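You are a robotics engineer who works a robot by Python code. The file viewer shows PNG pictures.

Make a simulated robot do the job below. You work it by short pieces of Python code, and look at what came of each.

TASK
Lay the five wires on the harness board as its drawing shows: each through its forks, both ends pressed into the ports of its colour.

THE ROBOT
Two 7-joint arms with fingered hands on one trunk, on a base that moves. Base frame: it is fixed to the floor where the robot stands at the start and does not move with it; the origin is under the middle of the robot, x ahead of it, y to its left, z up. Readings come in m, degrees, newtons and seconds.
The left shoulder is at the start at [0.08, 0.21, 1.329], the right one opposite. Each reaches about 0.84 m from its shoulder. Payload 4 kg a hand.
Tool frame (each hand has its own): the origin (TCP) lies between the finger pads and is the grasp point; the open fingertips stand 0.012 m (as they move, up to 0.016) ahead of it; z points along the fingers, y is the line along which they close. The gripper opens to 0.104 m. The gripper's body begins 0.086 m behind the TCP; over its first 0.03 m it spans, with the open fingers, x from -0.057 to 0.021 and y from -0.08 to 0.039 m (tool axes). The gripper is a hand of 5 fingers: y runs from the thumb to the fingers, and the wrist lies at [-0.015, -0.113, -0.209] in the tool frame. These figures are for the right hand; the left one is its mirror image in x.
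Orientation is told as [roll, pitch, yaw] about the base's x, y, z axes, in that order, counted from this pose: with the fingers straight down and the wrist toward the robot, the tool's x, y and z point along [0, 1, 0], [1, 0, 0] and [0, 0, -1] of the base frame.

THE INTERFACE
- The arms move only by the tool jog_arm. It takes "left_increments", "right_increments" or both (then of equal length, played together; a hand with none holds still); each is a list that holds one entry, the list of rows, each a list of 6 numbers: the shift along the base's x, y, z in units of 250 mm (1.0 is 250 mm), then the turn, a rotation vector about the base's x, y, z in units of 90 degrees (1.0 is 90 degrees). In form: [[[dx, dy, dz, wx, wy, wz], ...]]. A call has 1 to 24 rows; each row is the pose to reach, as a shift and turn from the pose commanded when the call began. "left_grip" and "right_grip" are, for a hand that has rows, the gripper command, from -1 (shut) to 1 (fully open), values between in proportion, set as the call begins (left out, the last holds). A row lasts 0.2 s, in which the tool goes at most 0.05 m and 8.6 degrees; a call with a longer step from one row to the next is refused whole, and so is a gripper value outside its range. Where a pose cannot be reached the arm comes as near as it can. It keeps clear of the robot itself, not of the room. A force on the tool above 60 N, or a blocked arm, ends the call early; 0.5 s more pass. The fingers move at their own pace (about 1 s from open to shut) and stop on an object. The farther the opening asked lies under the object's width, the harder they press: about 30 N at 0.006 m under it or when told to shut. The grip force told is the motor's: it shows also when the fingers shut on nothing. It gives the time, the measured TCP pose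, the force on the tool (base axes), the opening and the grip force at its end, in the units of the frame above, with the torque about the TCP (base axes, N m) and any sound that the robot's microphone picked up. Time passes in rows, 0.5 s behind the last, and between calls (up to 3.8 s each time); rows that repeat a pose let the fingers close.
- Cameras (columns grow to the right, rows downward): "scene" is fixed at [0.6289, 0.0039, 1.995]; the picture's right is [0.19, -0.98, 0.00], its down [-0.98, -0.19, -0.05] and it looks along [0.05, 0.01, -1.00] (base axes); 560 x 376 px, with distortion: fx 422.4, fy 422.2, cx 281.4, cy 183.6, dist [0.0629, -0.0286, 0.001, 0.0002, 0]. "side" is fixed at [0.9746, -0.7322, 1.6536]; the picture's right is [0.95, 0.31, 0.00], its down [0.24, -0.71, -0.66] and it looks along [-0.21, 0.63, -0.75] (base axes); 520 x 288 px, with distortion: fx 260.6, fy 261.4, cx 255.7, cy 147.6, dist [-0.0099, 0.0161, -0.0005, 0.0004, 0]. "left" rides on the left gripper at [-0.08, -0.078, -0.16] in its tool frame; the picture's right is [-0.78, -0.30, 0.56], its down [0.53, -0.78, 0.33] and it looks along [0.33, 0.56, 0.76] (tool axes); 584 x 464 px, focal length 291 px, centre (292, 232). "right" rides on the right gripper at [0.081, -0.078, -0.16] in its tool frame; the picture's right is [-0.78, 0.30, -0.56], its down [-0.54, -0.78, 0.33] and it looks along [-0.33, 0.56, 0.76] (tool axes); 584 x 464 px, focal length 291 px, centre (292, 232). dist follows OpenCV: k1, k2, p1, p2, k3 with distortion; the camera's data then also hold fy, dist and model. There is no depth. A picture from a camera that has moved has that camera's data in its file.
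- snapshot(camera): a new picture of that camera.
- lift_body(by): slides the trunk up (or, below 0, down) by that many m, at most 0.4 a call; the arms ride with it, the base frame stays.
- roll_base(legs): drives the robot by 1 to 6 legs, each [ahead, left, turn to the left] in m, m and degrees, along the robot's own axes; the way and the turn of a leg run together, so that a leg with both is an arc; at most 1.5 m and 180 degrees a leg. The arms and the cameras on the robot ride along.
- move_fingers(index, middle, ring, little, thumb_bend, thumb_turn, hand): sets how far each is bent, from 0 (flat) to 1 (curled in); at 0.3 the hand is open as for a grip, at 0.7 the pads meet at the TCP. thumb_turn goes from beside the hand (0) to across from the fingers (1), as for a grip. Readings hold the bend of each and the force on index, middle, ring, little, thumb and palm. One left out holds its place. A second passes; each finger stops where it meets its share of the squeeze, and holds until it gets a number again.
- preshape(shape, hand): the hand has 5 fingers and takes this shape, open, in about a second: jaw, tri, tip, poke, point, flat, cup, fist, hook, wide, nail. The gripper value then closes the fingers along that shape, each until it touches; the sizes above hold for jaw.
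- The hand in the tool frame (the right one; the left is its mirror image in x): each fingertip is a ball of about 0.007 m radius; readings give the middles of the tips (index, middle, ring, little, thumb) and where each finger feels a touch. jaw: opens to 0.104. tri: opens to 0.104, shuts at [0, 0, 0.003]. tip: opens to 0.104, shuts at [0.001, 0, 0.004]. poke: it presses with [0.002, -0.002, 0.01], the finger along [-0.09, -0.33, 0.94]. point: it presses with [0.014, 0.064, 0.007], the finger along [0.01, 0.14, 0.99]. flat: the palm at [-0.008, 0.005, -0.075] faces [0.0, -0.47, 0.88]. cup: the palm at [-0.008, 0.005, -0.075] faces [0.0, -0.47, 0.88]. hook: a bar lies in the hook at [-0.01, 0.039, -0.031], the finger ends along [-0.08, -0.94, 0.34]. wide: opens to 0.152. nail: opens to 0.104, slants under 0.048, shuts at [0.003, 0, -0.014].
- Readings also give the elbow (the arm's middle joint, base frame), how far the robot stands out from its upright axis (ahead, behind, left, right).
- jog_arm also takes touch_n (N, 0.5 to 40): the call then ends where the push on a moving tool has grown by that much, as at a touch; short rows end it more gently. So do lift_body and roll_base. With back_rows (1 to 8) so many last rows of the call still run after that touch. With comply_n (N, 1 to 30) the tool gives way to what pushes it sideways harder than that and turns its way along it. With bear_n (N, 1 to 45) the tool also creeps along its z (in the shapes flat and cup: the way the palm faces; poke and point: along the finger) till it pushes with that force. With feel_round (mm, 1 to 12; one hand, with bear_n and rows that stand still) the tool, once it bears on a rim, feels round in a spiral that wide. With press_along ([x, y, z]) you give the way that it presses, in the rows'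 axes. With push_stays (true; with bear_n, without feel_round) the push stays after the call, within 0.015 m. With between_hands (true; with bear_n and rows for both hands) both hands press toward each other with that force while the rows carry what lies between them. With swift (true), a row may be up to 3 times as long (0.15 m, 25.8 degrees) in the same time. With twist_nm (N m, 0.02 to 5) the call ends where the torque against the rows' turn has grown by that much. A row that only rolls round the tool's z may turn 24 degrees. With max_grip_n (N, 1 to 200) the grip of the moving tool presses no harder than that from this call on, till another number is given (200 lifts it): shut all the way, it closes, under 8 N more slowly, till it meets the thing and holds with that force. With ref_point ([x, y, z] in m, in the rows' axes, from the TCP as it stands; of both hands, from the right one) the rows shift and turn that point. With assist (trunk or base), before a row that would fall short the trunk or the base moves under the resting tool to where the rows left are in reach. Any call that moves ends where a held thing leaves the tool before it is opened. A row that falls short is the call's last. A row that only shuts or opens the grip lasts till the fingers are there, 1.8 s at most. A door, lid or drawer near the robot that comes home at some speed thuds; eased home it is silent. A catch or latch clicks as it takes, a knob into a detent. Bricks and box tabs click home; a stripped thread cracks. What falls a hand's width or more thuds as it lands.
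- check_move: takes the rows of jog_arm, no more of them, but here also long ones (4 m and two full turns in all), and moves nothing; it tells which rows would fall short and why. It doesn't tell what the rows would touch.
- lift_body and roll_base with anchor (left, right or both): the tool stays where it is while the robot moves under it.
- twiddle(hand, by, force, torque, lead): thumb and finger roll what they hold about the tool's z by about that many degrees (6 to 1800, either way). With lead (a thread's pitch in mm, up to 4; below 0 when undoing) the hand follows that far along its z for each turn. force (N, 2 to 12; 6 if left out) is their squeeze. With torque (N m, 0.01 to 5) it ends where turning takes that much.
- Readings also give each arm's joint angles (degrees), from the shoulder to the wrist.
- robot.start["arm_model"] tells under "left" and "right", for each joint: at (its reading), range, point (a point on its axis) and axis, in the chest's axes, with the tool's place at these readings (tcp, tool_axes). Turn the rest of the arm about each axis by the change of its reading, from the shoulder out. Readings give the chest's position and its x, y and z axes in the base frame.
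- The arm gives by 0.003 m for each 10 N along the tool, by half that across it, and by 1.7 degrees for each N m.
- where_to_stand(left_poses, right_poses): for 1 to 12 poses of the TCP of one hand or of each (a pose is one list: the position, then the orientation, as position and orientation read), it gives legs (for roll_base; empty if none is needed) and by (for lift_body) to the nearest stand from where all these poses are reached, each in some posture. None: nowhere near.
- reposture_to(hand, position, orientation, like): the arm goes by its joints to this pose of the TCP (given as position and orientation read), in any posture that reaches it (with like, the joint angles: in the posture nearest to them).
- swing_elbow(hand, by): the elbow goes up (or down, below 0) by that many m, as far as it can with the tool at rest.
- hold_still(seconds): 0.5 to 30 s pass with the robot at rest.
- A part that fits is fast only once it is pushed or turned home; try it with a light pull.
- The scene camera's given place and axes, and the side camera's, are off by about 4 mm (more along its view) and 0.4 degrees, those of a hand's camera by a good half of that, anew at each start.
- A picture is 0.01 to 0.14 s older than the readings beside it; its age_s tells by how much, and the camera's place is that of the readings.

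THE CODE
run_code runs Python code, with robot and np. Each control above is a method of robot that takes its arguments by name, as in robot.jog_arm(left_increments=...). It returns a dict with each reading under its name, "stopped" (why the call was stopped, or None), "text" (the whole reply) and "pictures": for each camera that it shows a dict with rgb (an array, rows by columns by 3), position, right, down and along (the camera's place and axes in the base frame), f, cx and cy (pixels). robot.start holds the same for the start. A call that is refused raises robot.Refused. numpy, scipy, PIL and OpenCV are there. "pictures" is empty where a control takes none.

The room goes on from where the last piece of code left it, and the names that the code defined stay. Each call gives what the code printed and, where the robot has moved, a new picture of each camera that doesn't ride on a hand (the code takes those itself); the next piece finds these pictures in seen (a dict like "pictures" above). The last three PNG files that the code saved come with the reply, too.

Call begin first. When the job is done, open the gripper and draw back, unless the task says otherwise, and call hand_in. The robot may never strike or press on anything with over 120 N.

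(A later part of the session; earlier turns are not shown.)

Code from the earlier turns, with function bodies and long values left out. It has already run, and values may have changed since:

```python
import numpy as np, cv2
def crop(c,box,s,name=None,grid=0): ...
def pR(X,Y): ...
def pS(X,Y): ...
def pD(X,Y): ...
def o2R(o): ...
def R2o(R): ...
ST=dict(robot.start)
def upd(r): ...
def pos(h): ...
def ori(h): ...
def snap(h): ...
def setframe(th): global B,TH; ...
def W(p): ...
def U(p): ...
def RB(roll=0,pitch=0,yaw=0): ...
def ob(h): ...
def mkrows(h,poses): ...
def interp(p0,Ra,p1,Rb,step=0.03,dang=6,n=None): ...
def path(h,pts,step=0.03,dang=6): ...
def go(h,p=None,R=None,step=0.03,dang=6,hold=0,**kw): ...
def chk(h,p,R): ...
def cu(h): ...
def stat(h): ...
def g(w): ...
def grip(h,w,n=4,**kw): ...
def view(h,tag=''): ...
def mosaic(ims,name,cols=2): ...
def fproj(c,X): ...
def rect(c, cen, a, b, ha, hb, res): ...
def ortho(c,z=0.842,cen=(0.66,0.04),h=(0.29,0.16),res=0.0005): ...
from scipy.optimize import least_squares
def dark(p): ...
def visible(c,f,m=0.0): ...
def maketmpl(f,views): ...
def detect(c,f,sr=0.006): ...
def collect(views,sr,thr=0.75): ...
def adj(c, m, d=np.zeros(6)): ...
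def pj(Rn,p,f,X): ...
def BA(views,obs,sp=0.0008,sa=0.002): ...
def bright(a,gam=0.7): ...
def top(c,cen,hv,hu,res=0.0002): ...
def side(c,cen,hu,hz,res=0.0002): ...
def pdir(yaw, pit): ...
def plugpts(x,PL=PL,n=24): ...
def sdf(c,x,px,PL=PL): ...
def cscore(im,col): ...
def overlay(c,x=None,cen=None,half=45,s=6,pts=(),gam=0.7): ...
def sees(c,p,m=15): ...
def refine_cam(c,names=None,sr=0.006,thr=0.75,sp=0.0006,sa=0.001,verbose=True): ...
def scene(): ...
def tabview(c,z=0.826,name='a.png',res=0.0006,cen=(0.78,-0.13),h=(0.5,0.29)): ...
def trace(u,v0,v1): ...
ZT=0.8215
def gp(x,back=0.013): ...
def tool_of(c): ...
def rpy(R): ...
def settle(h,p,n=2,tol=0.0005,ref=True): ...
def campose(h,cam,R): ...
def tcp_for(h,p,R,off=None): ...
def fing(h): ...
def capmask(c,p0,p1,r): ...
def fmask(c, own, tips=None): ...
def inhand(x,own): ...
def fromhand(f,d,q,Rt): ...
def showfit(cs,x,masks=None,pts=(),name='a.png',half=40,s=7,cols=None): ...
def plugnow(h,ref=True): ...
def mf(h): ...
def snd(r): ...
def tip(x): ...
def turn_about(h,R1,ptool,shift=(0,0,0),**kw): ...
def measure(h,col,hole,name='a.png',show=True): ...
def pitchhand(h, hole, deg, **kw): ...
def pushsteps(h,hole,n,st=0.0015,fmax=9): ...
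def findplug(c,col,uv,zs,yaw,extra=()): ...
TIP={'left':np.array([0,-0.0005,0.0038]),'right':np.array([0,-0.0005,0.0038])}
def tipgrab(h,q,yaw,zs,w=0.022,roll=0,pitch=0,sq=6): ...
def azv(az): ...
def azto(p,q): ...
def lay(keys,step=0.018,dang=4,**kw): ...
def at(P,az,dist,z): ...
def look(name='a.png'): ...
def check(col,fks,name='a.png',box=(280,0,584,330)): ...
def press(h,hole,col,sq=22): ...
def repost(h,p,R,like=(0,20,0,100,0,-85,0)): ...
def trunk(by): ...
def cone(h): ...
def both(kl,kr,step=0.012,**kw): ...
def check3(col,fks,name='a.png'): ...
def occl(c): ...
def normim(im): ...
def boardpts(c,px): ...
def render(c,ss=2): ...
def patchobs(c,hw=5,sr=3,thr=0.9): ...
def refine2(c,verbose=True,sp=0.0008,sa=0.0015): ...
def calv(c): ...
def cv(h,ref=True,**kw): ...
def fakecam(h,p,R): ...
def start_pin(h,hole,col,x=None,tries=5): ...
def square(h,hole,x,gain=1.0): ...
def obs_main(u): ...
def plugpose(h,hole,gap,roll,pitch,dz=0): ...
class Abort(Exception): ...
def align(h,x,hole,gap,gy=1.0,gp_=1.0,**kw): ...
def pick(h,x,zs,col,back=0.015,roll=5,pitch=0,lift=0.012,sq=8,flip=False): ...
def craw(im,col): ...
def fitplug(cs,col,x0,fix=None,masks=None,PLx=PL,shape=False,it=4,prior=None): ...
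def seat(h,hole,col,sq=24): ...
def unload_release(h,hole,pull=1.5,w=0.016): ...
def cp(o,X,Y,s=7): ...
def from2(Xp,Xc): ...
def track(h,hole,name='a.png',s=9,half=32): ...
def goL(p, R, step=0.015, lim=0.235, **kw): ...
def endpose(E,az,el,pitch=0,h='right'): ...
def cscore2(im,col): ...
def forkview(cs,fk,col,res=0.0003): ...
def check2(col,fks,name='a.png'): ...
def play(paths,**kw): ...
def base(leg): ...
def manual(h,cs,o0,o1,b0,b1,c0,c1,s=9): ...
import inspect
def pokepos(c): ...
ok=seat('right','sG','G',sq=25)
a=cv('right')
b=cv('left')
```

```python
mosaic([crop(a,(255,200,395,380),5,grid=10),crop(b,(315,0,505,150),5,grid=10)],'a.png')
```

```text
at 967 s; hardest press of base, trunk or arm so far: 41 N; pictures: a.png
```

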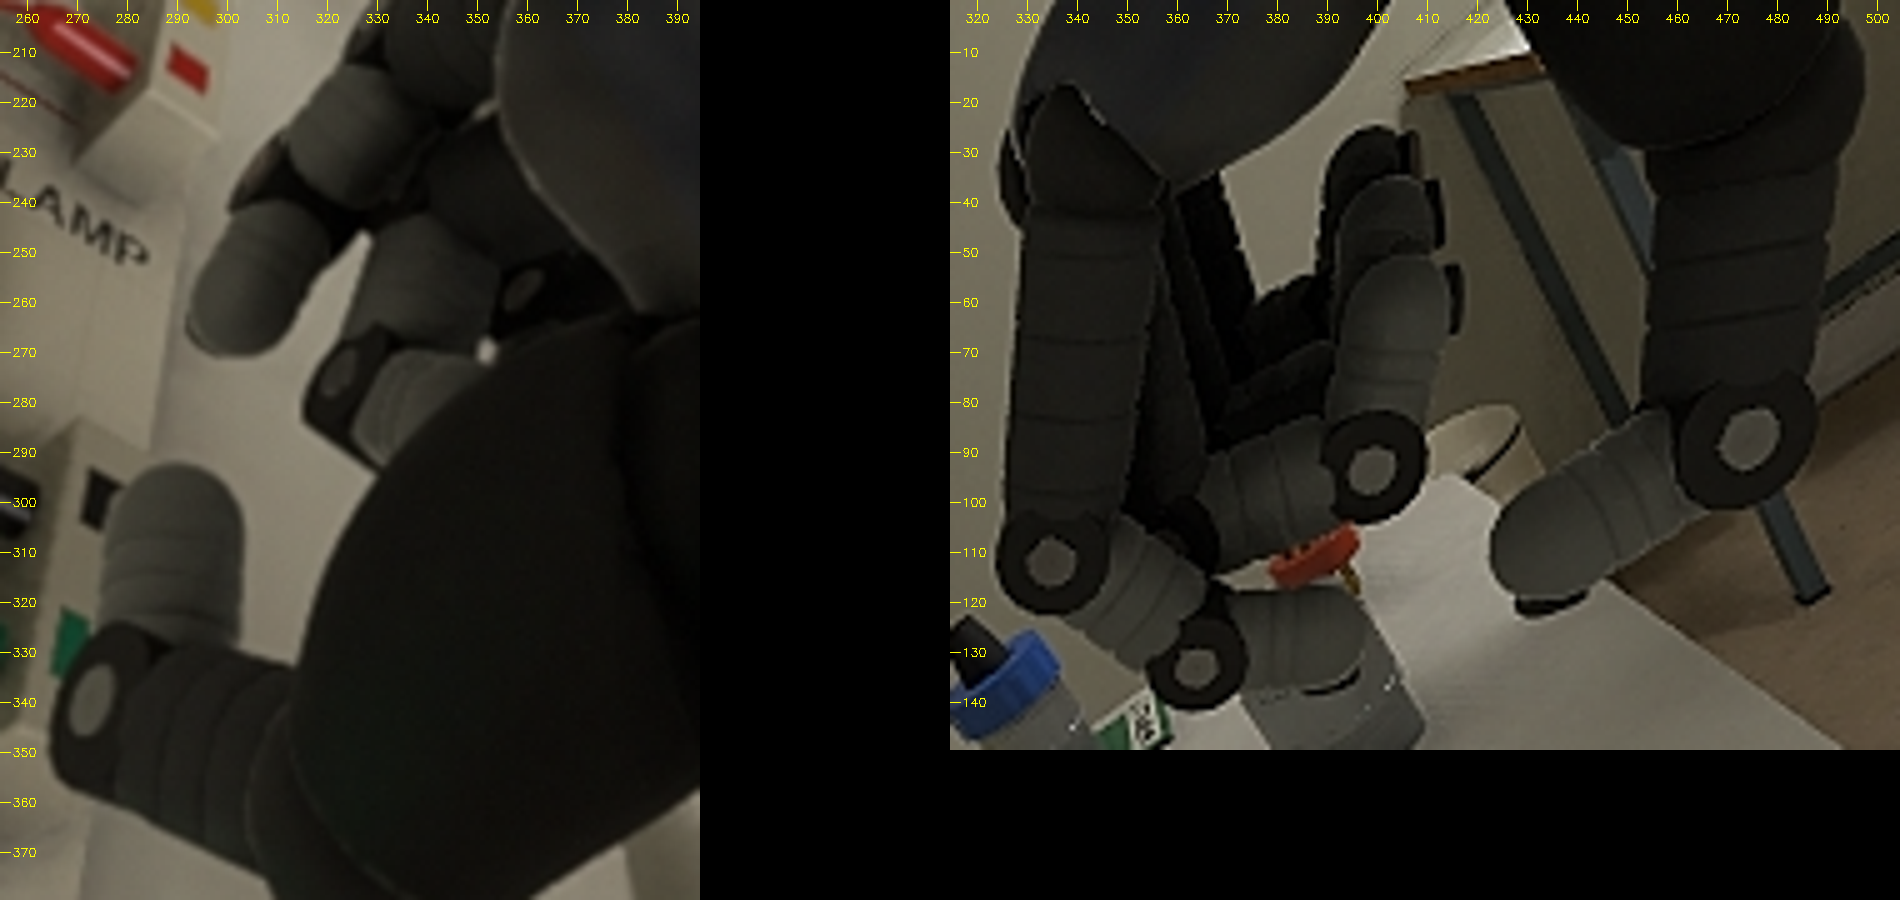

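```python
q,Rt=tool_of(a)
def totool(p): return Rt.T@W(np.array(p)-q)
def tri2(c1,uv1,c2,uv2):
    f=lambda p:np.r_[fproj(c1,W(p)[None])[0]-uv1,fproj(c2,W(p)[None])[0]-uv2]
    s=least_squares(f,q); return s.x,np.abs(s.fun).max()
for n,u1,u2 in [('thumb IP disc',(273,340),(474.5,87.5)),('middle DIP disc',(322.5,274),(399,93.5)),('index DIP disc',(306,234),(364,133))]:
    p,e=tri2(a,u1,b,u2); print(n,np.round(totool(p)*1000,1),e)
def onx(uv,xv):
    f=lambda yz:fproj(b,W(q+U(Rt@np.array([xv,yz[0],yz[1]])))[None])[0]-uv
    return np.round(least_squares(f,[0,0]).x*1000,1)
for n,uv,xv in [('thumb tip',(433,109),0.003),('index tip',(388,127),0.003),('index DIP',(364,133),0.010),('index PIP',(335,112),0.011),('mid PIP',(358,108),-0.006),('mid DIP',(399,93.5),-0.003),('thumb IP',(474.5,87.5),0.012),('thumb IP bottom',(471,101.5),0.012),('mid DIP bottom',(398,104),-0.003)]: print(n,onx(uv,xv))
print(a['tips'])
```

```text
thumb IP disc [  9.4 -38.6 -21.1] 0.01959114206169943
middle DIP disc [ -1.6   3.  -31.5] 0.00487931931706953
index DIP disc [  8.5  31.4 -16.5] 0.24846619957440907
thumb tip [-15.3 -15.1]
index tip [ 14.7 -13.5]
index DIP [ 31.5 -17.1]
index PIP [ 46.3 -37.5]
mid PIP [ 31.  -31.2]
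mid DIP [  2.8 -31.2]
thumb IP [-37.8 -21.8]
thumb IP bottom [-35.3 -14.2]
mid DIP bottom [  4.7 -24.8]
[[ 0.0028  0.0152 -0.0132]
 [-0.0081 -0.0041 -0.0464]
 [-0.0247 -0.0074 -0.0553]
 [-0.0357 -0.0075 -0.0621]
 [ 0.0034 -0.0153 -0.0149]]
at 967 s; hardest press of base, trunk or arm so far: 41 N; pictures: none, as the robot has not moved
```

```python
goL([0.68,-0.05,0.99],RB(0,-20,-60),step=0.02)
go('right',[0.70,-0.29,1.03],RB(0,0,0),step=0.025)
goL([0.78,0.04,1.0],RB(0,0,-15),step=0.02); grip('left',0.021,n=2)
base([0.078,0.02,0]); print(ST['chest position'])
Rg=RB(20,0,-3); t=tcp_for('left',[0.951,-0.063,ZT+0.006],Rg); print(chk('left',t,Rg))
```

```text
base [ 0.2542 -0.0313  0.    ] 10.8
left uvz [0.777  0.0405 0.9995] cmd [0.777  0.0405 0.9995] rpy [  0.   -0.1 -15. ] F [ 0.1 -0.4 -0.1] open 0.0204 gf 0.0 elbow [0.421 0.106 1.038] J [-35.9, 25.5, 25.3, 97.6, -7.2, -83.4, -7.5]
right uvz [ 0.6965 -0.2883  1.0297] cmd [ 0.6965 -0.2883  1.0297] rpy [ 0.1 -0.1 -0. ] F [ 0.1  0.1 -0.2] open 0.0197 gf 0.0 elbow [ 0.412 -0.152  1.044] J [-39.1, 24.3, 63.6, 120.0, -4.6, -97.2, -30.7]
[0.2575, 0.0158, 1.3191]
left hand would fall short: row 1 (row 1: joint 4 at its end (1 is at the shoulder); short by 0.049 m and 4.0 degrees; the last pose is in reach with the trunk moved by -0.15 m; with assist the robot looks for a place from which the rows are in reach)
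left fingertips at the last pose, as now bent (base frame): [[0.965, 0.11, 0.827], [0.944, 0.108, 0.862], [0.939, 0.119, 0.875], [0.937, 0.127, 0.885], [0.93, 0.106, 0.828]]
at 981 s; hardest press of base, trunk or arm so far: 41 N; pictures: scene, side
```

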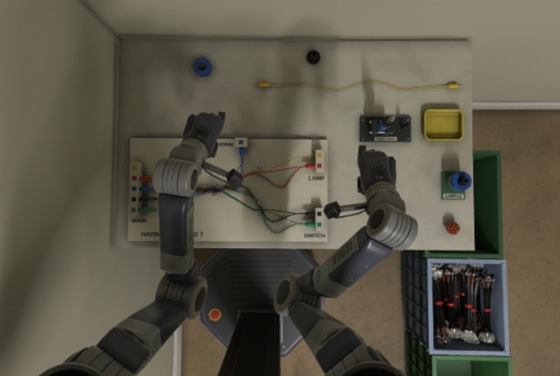

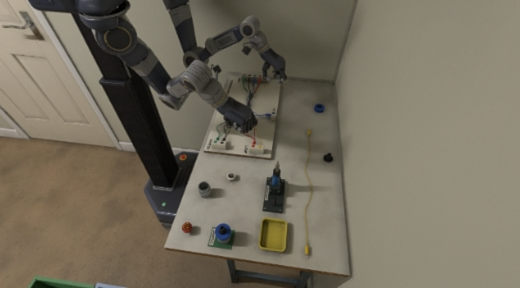

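```python
trunk(-0.075); stat('left'); stat('right')
for h,Rg,p in [('left',RB(0,0,-3),[0.951,-0.06,ZT+0.006]),('left',RB(-8,0,-3),[0.951,-0.06,ZT+0.006]),('right',RB(0,0,-3),[0.951,-0.06,ZT+0.006])]:
    print(h,chk(h,tcp_for(h,p,Rg,TIP[h]),Rg)[:200])
Rg=RB(20,0,-10); print(chk('left',tcp_for('left',[0.89,0.15,ZT+0.006],Rg),Rg)[:200])
```

```text
[0.2588, 0.0164, 1.2461]
left uvz [0.7768 0.0406 1.0007] cmd [0.7768 0.0406 1.0007] rpy [  0.   -0.1 -15. ] F [ 0.2 -0.2  0.2] open 0.0204 gf 0.1 elbow [0.462 0.083 0.992] J [-34.1, 35.6, 23.3, 101.1, -10.5, -96.3, -9.6]
right uvz [ 0.6964 -0.2905  1.031 ] cmd [ 0.6964 -0.2905  1.031 ] rpy [ 0.1 -0.1 -0. ] F [0.1 0.7 0.9] open 0.0197 gf 0.0 elbow [ 0.489 -0.136  1.008] J [-28.5, 40.2, 52.1, 122.5, -16.5, -112.0, -37.0]
left every row is in reach
left fingertips at the last pose, as now bent (base frame): [[0.965, 0.11, 0.844], [0.942, 0.119, 0.877], [0.937, 0.134, 0.885], [0.935, 0.145, 0.892], [0.93, 0.106, 0.845]]
left every row is in reach
left fingertips at the last pose, as now bent (base frame): [[0.964, 0.112, 0.844], [0.941, 0.126, 0.875], [0.936, 0.142, 0.881], [0.934, 0.154, 0.886], [0.929, 0.109, 0.845]]
right every row is in reach
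right fingertips at the last pose, as now bent (base frame): [[0.963, 0.116, 0.843], [0.944, 0.102, 0.877], [0.943, 0.085, 0.885], [0.943, 0.074, 0.892], [0.929, 0.111, 0.845]]
every row is in reach
left fingertips at the last pose, as now bent (base frame): [[0.867, 0.307, 0.825], [0.846, 0.307, 0.861], [0.843, 0.319, 0.874], [0.842, 0.327, 0.884], [0.832, 0.307, 0.827]]
at 983 s; hardest press of base, trunk or arm so far: 41 N; pictures: scene, side
```

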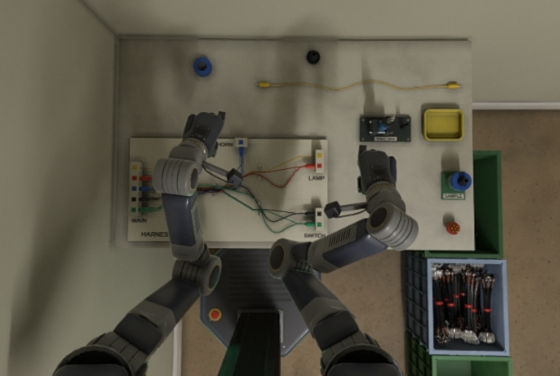

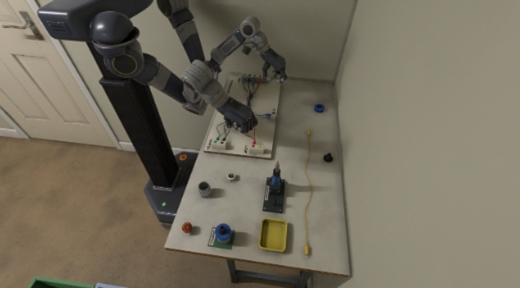

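```python
go('right',[0.74,-0.29,1.0],RB(0,-10,0),step=0.02)
upd(robot.preshape(shape='tip',hand='left')); grip('left',0.02,n=4)
go('left',[0.88,-0.03,0.96],RB(-3,0,-3),step=0.02)
r=go('left',[0.945,-0.062,0.875],RB(-3,0,-3),step=0.012,touch_n=4,hold=1); print(r['stopped']); stat('left')
a=cv('left'); uv=fproj(a,W(np.array([0.952,-0.047,ZT+0.0057]))[None])[0]; print(uv)
x=findplug(a,'Y',uv,ZT,-3); mosaic([bright(a['rgb']),overlay(a,x,half=50,s=5)],'a.png')
```

```text
None
left uvz [ 0.9448 -0.0621  0.8723] cmd [ 0.945 -0.062  0.875] rpy [-2.8 -0.1 -2.9] F [ 0.   0.7 -0.2] open 0.0186 gf 0.1 elbow [0.544 0.057 1.069] J [-28.8, 57.5, 18.9, 32.9, -24.8, -52.6, 19.5]
no features
[308.8594 300.1045]
Y [ 0.9539 -0.0475  0.8272 -0.0412 -0.0007]
at 995 s; hardest press of base, trunk or arm so far: 41 N; pictures: scene, side, a.png
```

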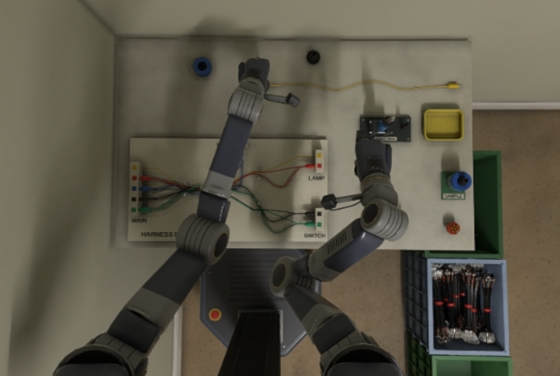

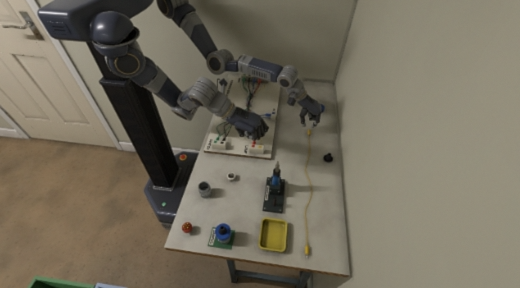

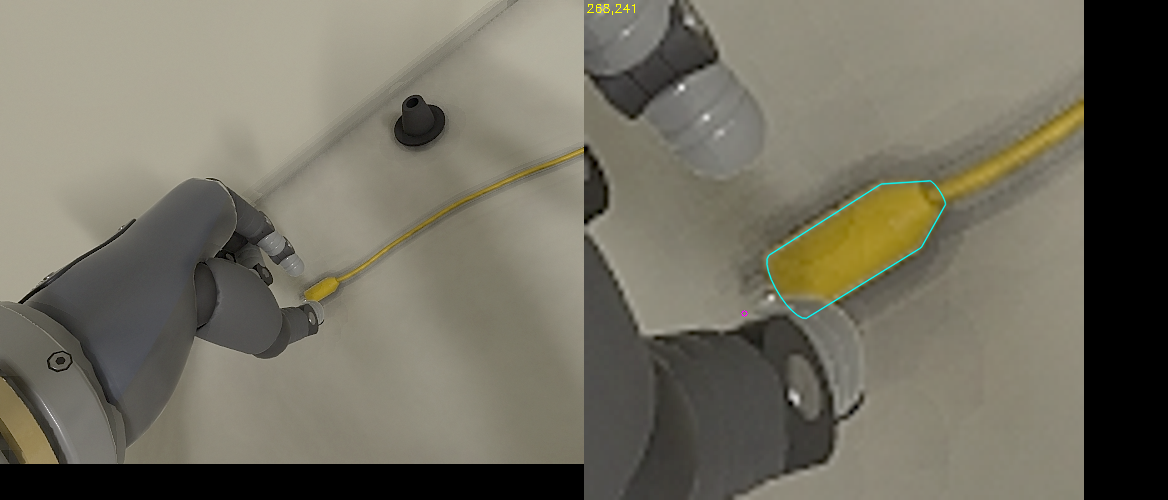

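```python
trunk(-0.025)
a=tipgrab('left',gp(x,0.012),-1.0,ZT,roll=-3); stat('left')
r=go('left',cu('left')+[0,0,0.002],step=0.002)
z=cu('left')[2]
r=go('left',[0.915,0.01,z],RB(-3,0,8),step=0.008,touch_n=5); print(r['stopped']); fing('left')
c=cv('left',False)
r=go('left',[0.895,0.10,z],RB(-3,0,8),step=0.008,touch_n=5); print(r['stopped']); fing('left')
r=go('left',[0.888,0.20,z],RB(-3,0,2),step=0.008,touch_n=5); print(r['stopped']); fing('left'); stat('left')
d=cv('left',False); mosaic([bright(k['rgb']) for k in (a,c,d)],'a.png',3)
```

```text
[0.2581, 0.0147, 1.2184]
 settle left err mm [-2.1  2.4  2.1] [-2.9  0.2 -1.2]
 settle left err mm [ 1.8 -1.2 -1.1] [-2.8  0.2 -1.1]
 settle left err mm [-1.7 -0.3 -0.9] [-2.8  0.1 -1.2]
STOPPED: stopped in row 17 (left hand): the force on the tool changed by as much as was asked; the commanded pose now lies on the row's line, as far along as the tool got
tips over surface [ 0.9533 -0.0589  0.0073]
   0.0079 6.0 [-0.0012  0.0094  0.0042 -0.0001 -0.0128  0.0031] [5.  5.8] [[-0.0012, 0.0036, 0.0063], [-0.0003, -0.007, 0.0043]]
left uvz [ 0.9534 -0.0586  0.8318] cmd [ 0.9534 -0.0585  0.8313] rpy [-2.9  0.1 -1.2] F [-0.  -0.1  0.4] open 0.0079 gf 6.0 elbow [0.552 0.059 1.052] J [-27.4, 59.8, 19.3, 26.0, -27.7, -48.9, 23.2]
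None
   0.0088 6.1 [-0.0014  0.008   0.0038 -0.0004 -0.0122  0.0018] [4.4 4.2] [[-0.0006, 0.004, 0.0051], [0.0004, -0.0056, 0.0039]]
None
   0.0088 5.8 [-0.0014  0.008   0.0038 -0.001  -0.0118  0.0016] [4. 4.] [[-0.0004, 0.0034, 0.0055], [-0.0014, -0.006, 0.0049]]
None
   0.0087 6.0 [-0.0014  0.008   0.0038  0.0005 -0.0113  0.0011] [3.9 4. ] [[-0.0013, 0.0026, 0.0049], [0.0002, -0.0052, 0.0052]]
left uvz [0.8884 0.1984 0.8349] cmd [0.888  0.2    0.8333] rpy [-3.  -0.3  2.2] F [ 0.1  0.6 -0.2] open 0.0087 gf 6.0 elbow [0.489 0.142 0.967] J [-10.5, 36.1, 26.1, 68.6, -4.6, -65.4, -12.6]
at 1019 s; hardest press of base, trunk or arm so far: 41 N; pictures: scene, side, a.png
```

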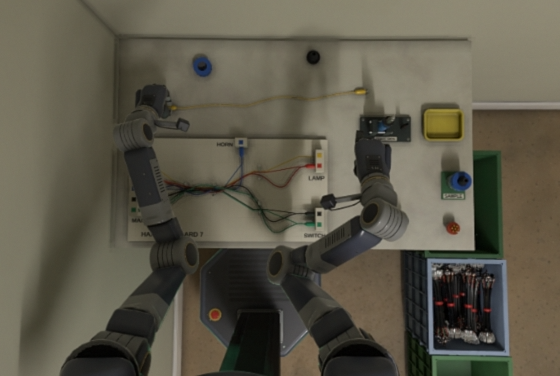

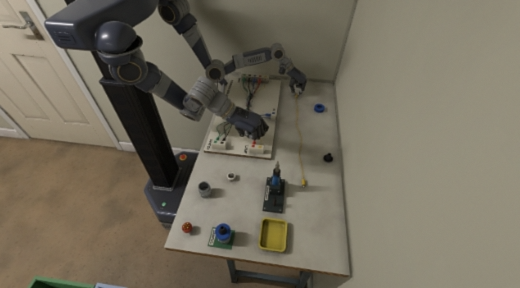

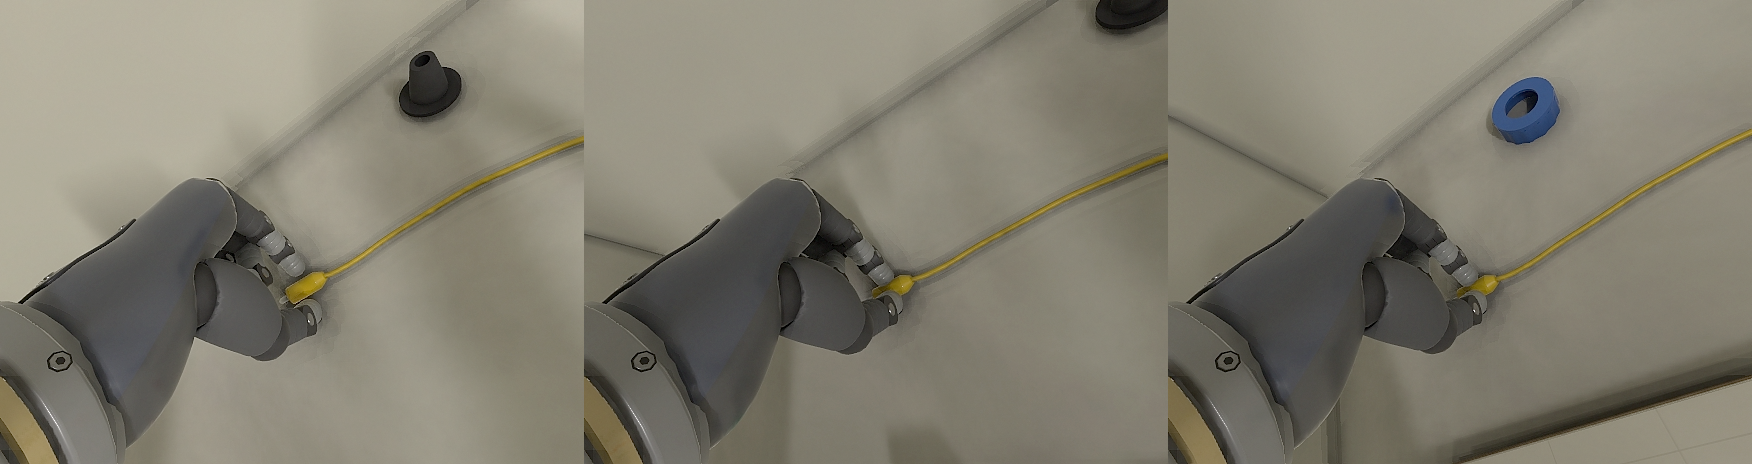

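```python
go('left',[0.875,0.225,z],step=0.008); go('left',cu('left')-[0,0,0.0015],step=0.001); grip('left',0.022,n=4); go('left',cu('left')+[0,0,0.04],step=0.01)
trunk(0.06)
upd(robot.preshape(shape='nail',hand='left')); grip('left',0.021,n=6)
Rg=RB(20,0,3); r=go('left',tcp_for('left',[0.875,0.222,ZT+0.032],Rg),Rg,step=0.01,touch_n=4,hold=1); stat('left')
a=cv('left'); uv=fproj(a,W(np.array([0.875,0.236,ZT+0.0057]))[None])[0]; print(uv)
x=findplug(a,'Y',uv,ZT,3); mosaic([bright(a['rgb']),overlay(a,x,half=50,s=5)],'a.png')
```

```text
[0.2584, 0.0164, 1.2767]
left uvz [0.8772 0.2302 0.8414] cmd [0.8751 0.2301 0.841 ] rpy [19.9 -0.1  3.1] F [-0.  -0.1 -0.2] open 0.0205 gf 0.0 elbow [0.465 0.139 1.009] J [-14.7, 31.1, 21.8, 63.4, -29.0, -54.7, -3.1]
no features
[312.5331 290.2448]
Y [0.875  0.2342 0.8272 1.0539 0.0094]
at 1031 s; hardest press of base, trunk or arm so far: 41 N; pictures: scene, side, a.png
```

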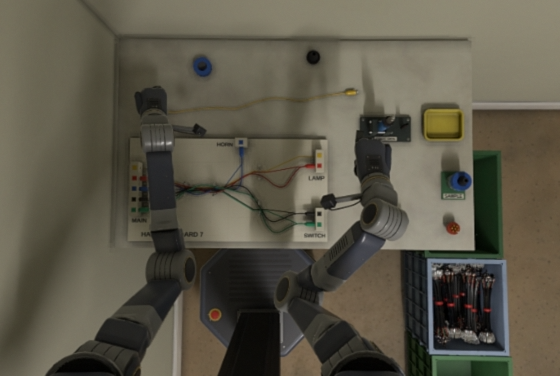

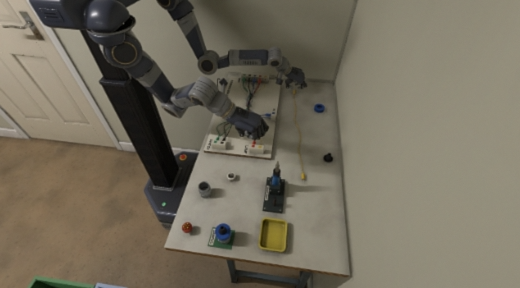

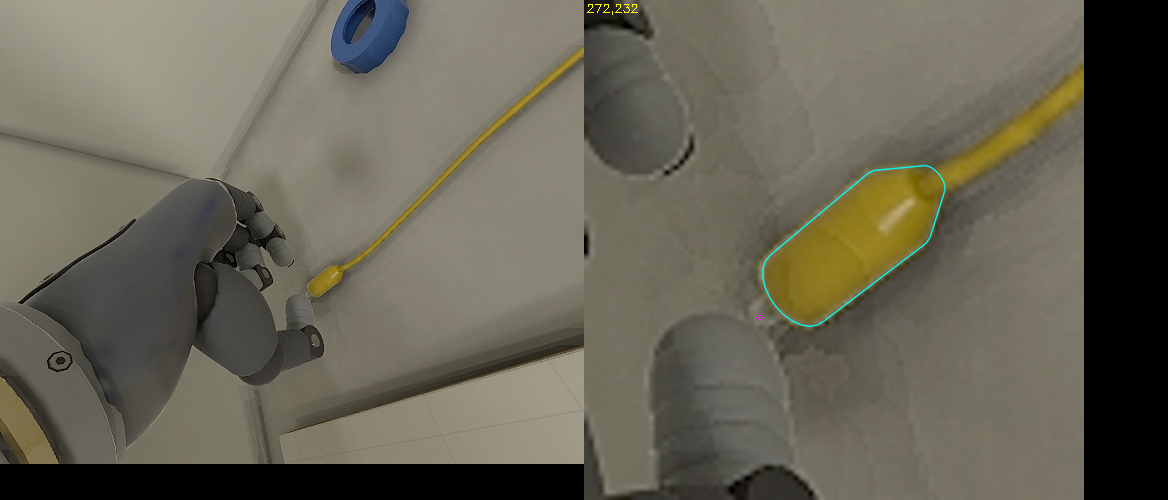

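```python
ims=pick('left',x,ZT,'Y',back=0.016,roll=20); mosaic(ims,'a.png',2)
```

```text
settle left err mm [-1.3 -0.5 -0.8] [20.  -0.1  1.1]
 settle left err mm [0.9 0.7 0.4] [19.9 -0.1  1.1]
 plug [0.8763 0.233  0.8272 1.8803 0.0133] offset mm [ 1.8 -0.4  0. ]
 plug [0.8753 0.234  0.8272 1.9247 0.0133] offset mm [-0.   0.2  0. ]
STOPPED: stopped in row 9 (left hand): the force on the tool changed by as much as was asked; the commanded pose now lies on the row's line, as far along as the tool got
 tips over surface [0.8763 0.2191 0.0061]
   0.0077 5.0 [-0.0039  0.0096 -0.014  -0.0035 -0.0129 -0.0155] [6.8 4.5] [[-0.0037, 0.0043, -0.0099], [-0.0028, -0.0072, -0.0136]]
   0.007 5.0 [-0.0033  0.01   -0.0144 -0.0034 -0.013  -0.0146] [3.8 3.8] [[-0.0024, 0.0046, -0.012], [-0.0031, -0.0068, -0.0139]]
   0.007 3.7 [-0.0039  0.0088 -0.0132 -0.0017 -0.0137 -0.0147] [4. 4.] [[-0.0015, 0.0043, -0.0114], [-0.0023, -0.007, -0.013]]
left uvz [0.8765 0.2279 0.8267] cmd [0.8773 0.2278 0.8289] rpy [19.8 -0.2  1. ] F [ 0.2 -0.2 -0.2] open 0.007 gf 3.7 elbow [0.465 0.138 1.006] J [-14.0, 30.3, 21.2, 61.4, -27.8, -51.6, -4.2]
at 1042 s; hardest press of base, trunk or arm so far: 41 N; pictures: scene, side, a.png
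```

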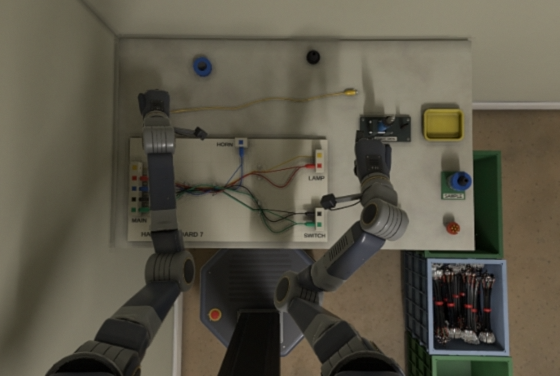

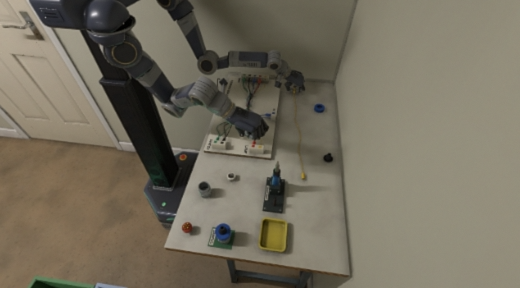

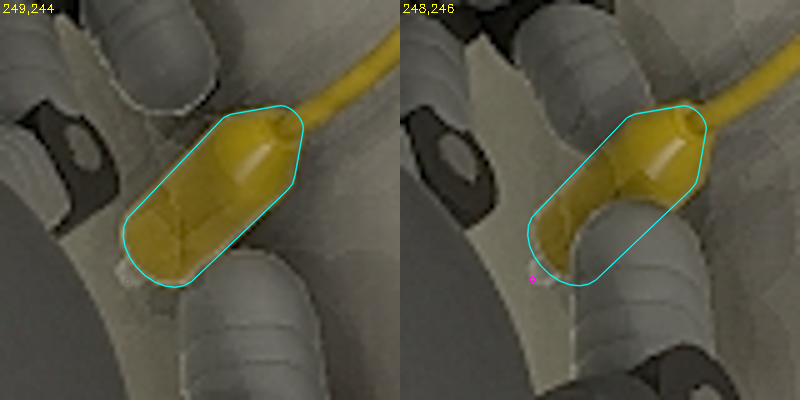

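```python
grip('left',0,n=6,max_grip_n=8); fing('left')
if ST['left_grasp_force']<6: grip('left',0,n=6,max_grip_n=9); fing('left')
go('left',[0.86,0.228,0.88],RB(20,0,1),step=0.01); fing('left')
trunk(0.04)
goL([0.78,0.228,0.895],RB(20,10,0),step=0.012)
p,R=plugpose('left','mY',0.018,20,20,0.030); print(p)
goL(p,R,step=0.01); stat('left'); fing('left')
Ro=RB(0,-33,82); po=campose('right',(0.72,-0.04,1.025),Ro); print(po, chk('right',po,Ro))
sc=scene(); t=tabview(sc,name='b.png',cen=(0.76,0.0),h=(0.35,0.22),res=0.0006)
```

```text
0.007 3.4 [-0.0039  0.0088 -0.0132 -0.0017 -0.0137 -0.0147] [4.  3.9] [[-0.0015, 0.0048, -0.0115], [-0.0031, -0.007, -0.0134]]
   0.007 3.8 [-0.0039  0.0088 -0.0132 -0.0017 -0.0137 -0.0147] [3.9 3.8] [[-0.0023, 0.0037, -0.0111], [-0.0026, -0.0067, -0.0125]]
   0.007 3.9 [-0.0039  0.0088 -0.0132 -0.0017 -0.0137 -0.0147] [3.8 3.9] [[-0.0028, 0.0044, -0.0116], [-0.0026, -0.0071, -0.0127]]
[0.2597, 0.0148, 1.3187]
[0.7149 0.2319 0.8751]
left uvz [0.7163 0.2321 0.875 ] cmd [0.7149 0.2319 0.8751] rpy [20.2 20.   0.2] F [ 0.2 -1.  -1. ] open 0.0067 gf 4.2 elbow [0.389 0.151 1.025] J [-18.6, 15.1, 21.2, 87.9, -20.7, -82.5, -13.6]
   0.0067 4.2 [-0.0039  0.0088 -0.0132 -0.0017 -0.0137 -0.0147] [3.8 3.7] [[-0.0027, 0.0035, -0.0114], [-0.0033, -0.0072, -0.0128]]
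[0.8212 0.1    0.9334] every row is in reach
right fingertips at the last pose, as now bent (base frame): [[0.786, 0.252, 0.955], [0.799, 0.216, 0.972], [0.816, 0.21, 0.977], [0.827, 0.206, 0.983], [0.787, 0.222, 0.938]]
at 1053 s; hardest press of base, trunk or arm so far: 41 N; pictures: scene, side, b.png
```

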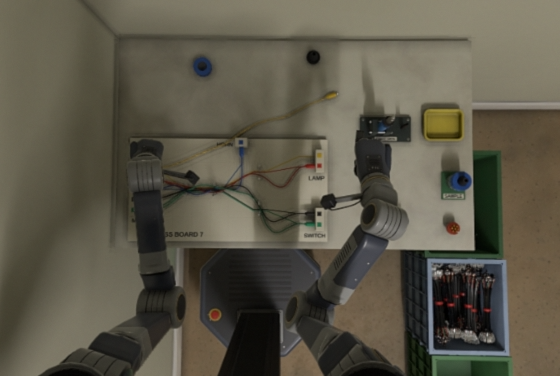

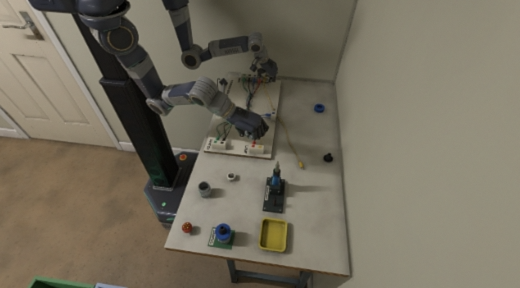

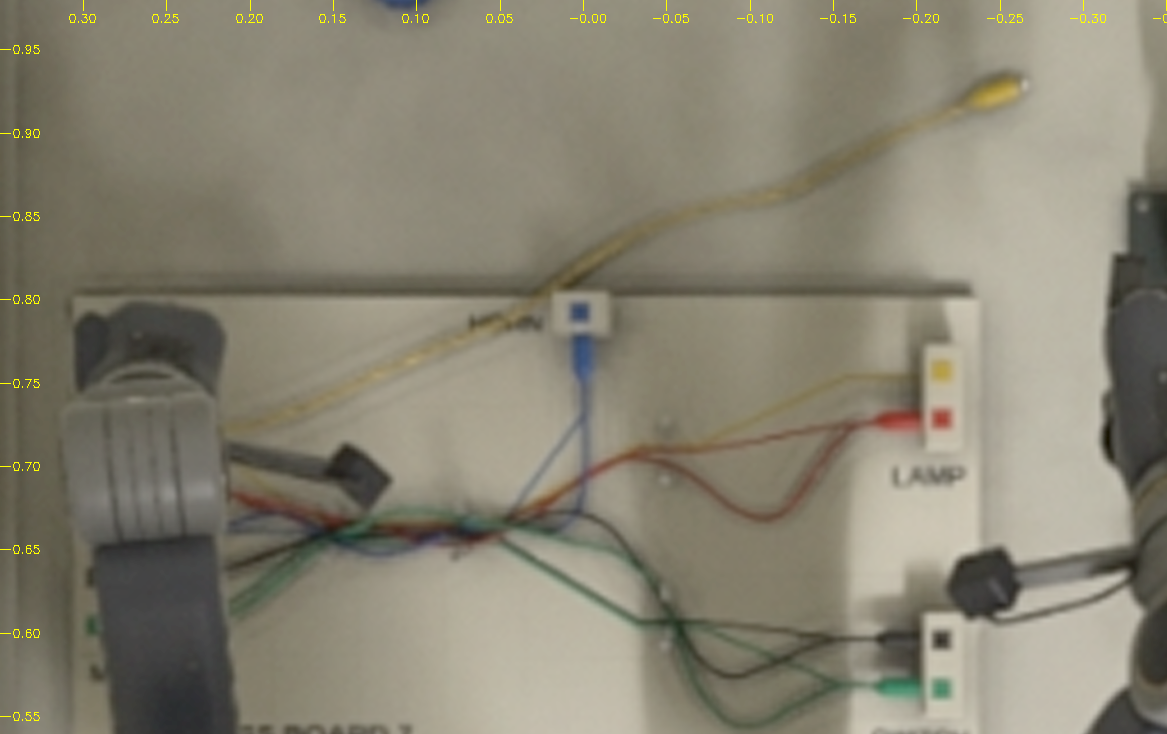

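```python
go('right',[0.76,-0.12,1.0],RB(0,-20,40),step=0.02)
r=go('right',po+[0,-0.03,0.02],Ro,step=0.02); r=go('right',po,Ro,step=0.01,touch_n=3); stat('right')
x,cs=measure('left','Y','mY'); mosaic([bright(c['rgb']) for c in cs],'b.png'); print(ST['text'][:1500] if 'text' in ST else '')
```

```text
right uvz [0.8203 0.1008 0.935 ] cmd [0.8212 0.1    0.9334] rpy [ -0.2 -32.8  81.8] F [ 0.1  0.4 -0.1] open 0.0197 gf 0.1 elbow [ 0.506 -0.123  1.103] J [-30.5, 46.6, 45.0, 38.0, 40.7, -74.1, -98.6]
plug [0.7171 0.2402 0.886 ] [2.8 0.3] tip-hole mm [ -0.5 -18.   29.4] inhand [10.4 -2.3 -7.4] [ 0.93 -0.04  0.36]
clock: 1060.6
left_position: [0.6631, 0.3569, 0.8762]
left_orientation: [20.2, 20.0, 10.5]
left_contact_force: [-0.4, -0.2, -0.5]
left_torque: [-0.01, 0.04, -0.01]
left_opening: 0.0067
left_grasp_force: 4.4
left_shape: nail
left_bend: [0.75, 0.98, 1.0, 1.0, 0.5, 1.0]
left_finger forces: [4.0, 0.1, 0.0, 0.0, 3.7, 0.1]
left_fingertips: [[-0.0039, 0.0088, -0.0132], [0.0091, -0.0028, -0.0545], [0.024, -0.0044, -0.063], [0.0361, -0.0057, -0.0681], [-0.0017, -0.0137, -0.0147]]
left_touch: [[-0.0032, 0.0043, -0.0122], -, -, -, [-0.0027, -0.0068, -0.0128]]
left_joint angles: [-18.5, 14.9, 21.2, 88.1, -20.6, -82.6, -13.7]
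left_elbow: [0.3538, 0.2207, 1.0233]
right_position: [0.7893, 0.2452, 0.935]
right_orientation: [-0.2, -32.8, 92.1]
right_contact_force: [0.0, 0.4, -0.1]
right_torque: [-0.02, 0.02, 0.0]
right_opening: 0.0197
right_grasp_force: 0.1
right_shape: nail
right_bend: [0.72, 0.93, 0.95, 0.96, 0.5, 1.0]
right_finger forces: [0.1, 0.0, 0.0, 0.0, 0.1, 0.0]
right_fingertips: [[0.0024, 0.0173, -0.013], [-0.0081, -0.0041, -0.0464], [-0.0247, -0.0074, -0.0553], [-0.0357, -0.0075, -0.0621], [0.0028, -0.0177, -0.0148]]
right_joint angles: [-30.5, 46.6, 45.0, 38.0, 40.7, -74.1, -98.6]
right_elbow: [0.5198, -0.0307, 1.103]
right joints allow a turn about the tool's z of: [190.0, -20.0]
trunk travel left (down, up): [-0.693, 0.147]
robot x, y, heading: [0.2556, 0.0144, 10.8]
stands out: [0.624, 0.27, 0.3, 0.298]
chest position: [0.2579, 0.0169, 1.3172]
chest axes: [[0.9832, 0.1823, -0.
at 1061 s; hardest press of base, trunk or arm so far: 41 N; pictures: scene, side, a.png, b.png
```

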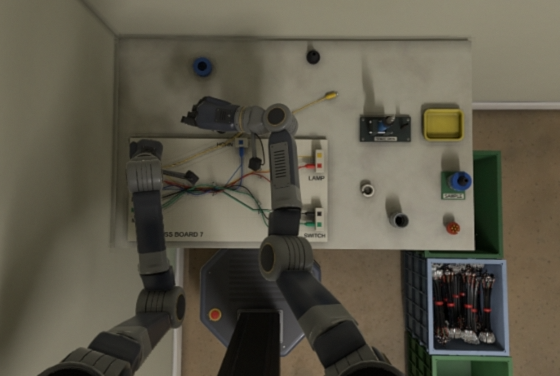

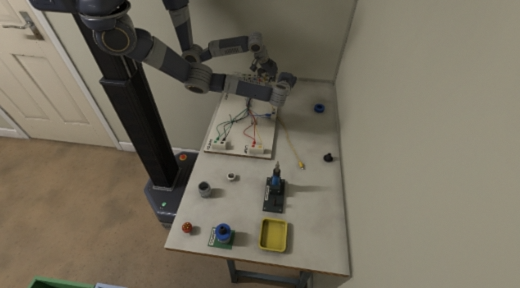

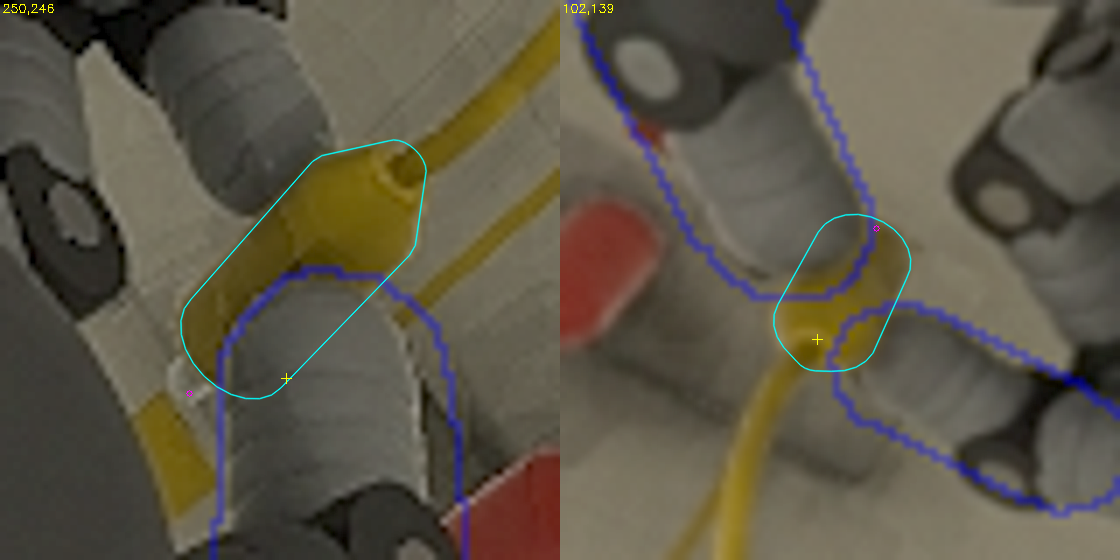

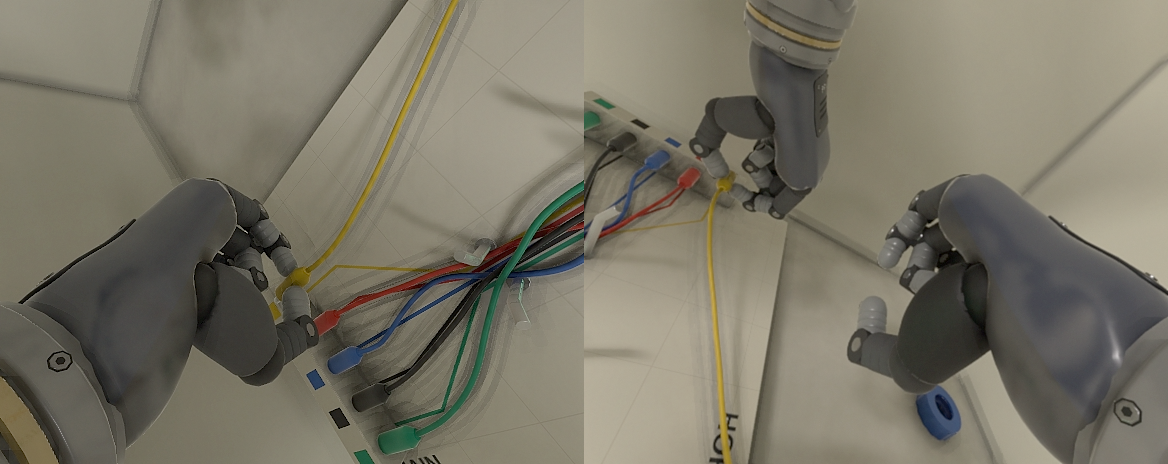

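```python
p,R=plugpose('left','mY',0.012,20,20,0.003)
r=go('left',p,R,step=0.004,touch_n=2.5,hold=1); print(r['stopped']); fing('left'); print(ST['left_finger forces'])
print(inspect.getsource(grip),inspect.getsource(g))
grip('left',0,n=6,max_grip_n=14); fing('left')
x,cs=measure('left','Y','mY')
```

```text
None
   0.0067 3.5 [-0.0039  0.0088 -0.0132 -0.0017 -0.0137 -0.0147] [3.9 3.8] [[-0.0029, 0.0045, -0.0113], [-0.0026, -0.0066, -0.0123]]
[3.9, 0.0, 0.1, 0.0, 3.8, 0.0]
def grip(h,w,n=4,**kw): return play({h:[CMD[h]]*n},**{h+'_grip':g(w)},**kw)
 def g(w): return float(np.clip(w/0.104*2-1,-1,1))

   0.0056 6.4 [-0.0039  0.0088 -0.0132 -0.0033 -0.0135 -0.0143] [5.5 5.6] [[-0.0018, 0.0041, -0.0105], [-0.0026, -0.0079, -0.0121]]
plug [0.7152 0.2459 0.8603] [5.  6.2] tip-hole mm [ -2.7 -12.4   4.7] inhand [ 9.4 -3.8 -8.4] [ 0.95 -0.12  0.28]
at 1064 s; hardest press of base, trunk or arm so far: 41 N; pictures: scene, side, a.png
```

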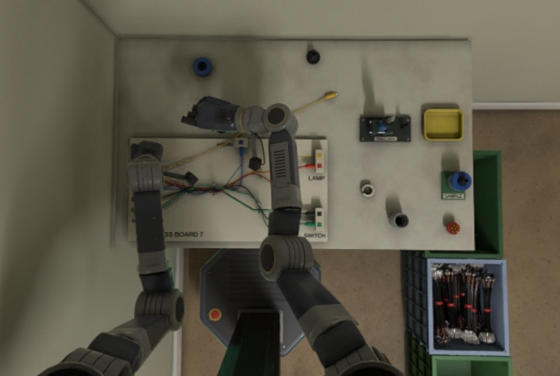

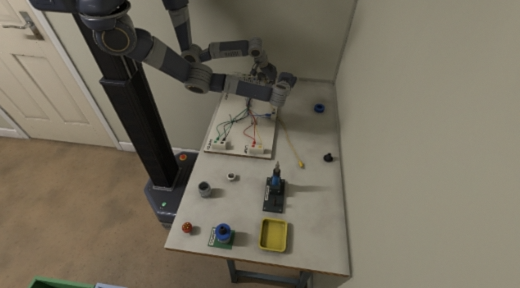

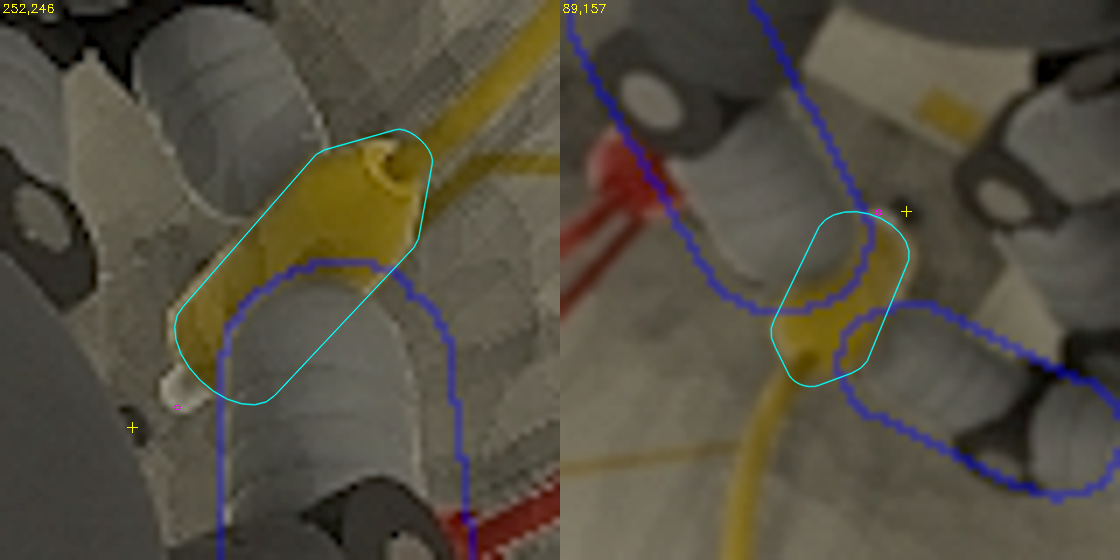

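```python
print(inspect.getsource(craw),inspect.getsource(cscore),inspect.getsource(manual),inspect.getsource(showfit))
ims=[]
for c,bx in zip(cs,[(252,246),(89,157)]):
    S=craw(c['rgb'],'Y')[bx[1]:bx[1]+80,bx[0]:bx[0]+80]; print(S.min(),S.max())
    ims.append(np.repeat(cv2.resize(((S-S.min())/(S.max()-S.min())*255).astype(np.uint8),None,fx=7,fy=7,interpolation=cv2.INTER_CUBIC)[...,None],3,2))
ims+=[bright(crop(c,(bx[0],bx[1],bx[0]+80,bx[1]+80),7,grid=10),0.6) for c,bx in zip(cs,[(252,246),(89,157)])]
mosaic(ims,'a.png')
```

```text
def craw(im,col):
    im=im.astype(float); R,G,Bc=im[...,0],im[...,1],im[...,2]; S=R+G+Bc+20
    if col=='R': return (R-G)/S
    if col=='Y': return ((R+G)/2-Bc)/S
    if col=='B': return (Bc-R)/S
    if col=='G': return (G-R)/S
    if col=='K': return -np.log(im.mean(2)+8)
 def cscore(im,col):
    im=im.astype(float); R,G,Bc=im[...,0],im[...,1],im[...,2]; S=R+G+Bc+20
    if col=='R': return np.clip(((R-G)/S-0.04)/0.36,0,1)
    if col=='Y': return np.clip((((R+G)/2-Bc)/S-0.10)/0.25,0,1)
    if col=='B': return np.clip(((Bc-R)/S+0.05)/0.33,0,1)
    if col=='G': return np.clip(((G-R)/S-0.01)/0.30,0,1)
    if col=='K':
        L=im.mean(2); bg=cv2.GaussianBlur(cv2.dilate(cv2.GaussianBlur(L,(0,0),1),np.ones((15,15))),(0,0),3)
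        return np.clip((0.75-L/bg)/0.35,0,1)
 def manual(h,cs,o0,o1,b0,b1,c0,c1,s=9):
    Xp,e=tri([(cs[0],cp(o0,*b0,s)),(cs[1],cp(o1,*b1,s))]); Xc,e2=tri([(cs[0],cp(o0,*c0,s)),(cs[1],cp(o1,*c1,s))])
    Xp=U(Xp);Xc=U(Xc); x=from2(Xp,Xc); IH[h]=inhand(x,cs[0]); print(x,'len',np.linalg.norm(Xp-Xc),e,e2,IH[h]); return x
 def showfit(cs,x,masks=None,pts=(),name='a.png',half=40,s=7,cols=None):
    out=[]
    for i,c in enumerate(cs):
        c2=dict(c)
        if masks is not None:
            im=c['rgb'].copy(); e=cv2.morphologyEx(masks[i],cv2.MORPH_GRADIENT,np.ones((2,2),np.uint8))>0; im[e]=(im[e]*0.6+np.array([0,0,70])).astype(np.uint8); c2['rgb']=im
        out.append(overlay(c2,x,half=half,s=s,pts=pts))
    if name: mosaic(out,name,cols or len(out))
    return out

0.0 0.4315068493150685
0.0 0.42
at 1064 s; hardest press of base, trunk or arm so far: 41 N; pictures: a.png
```

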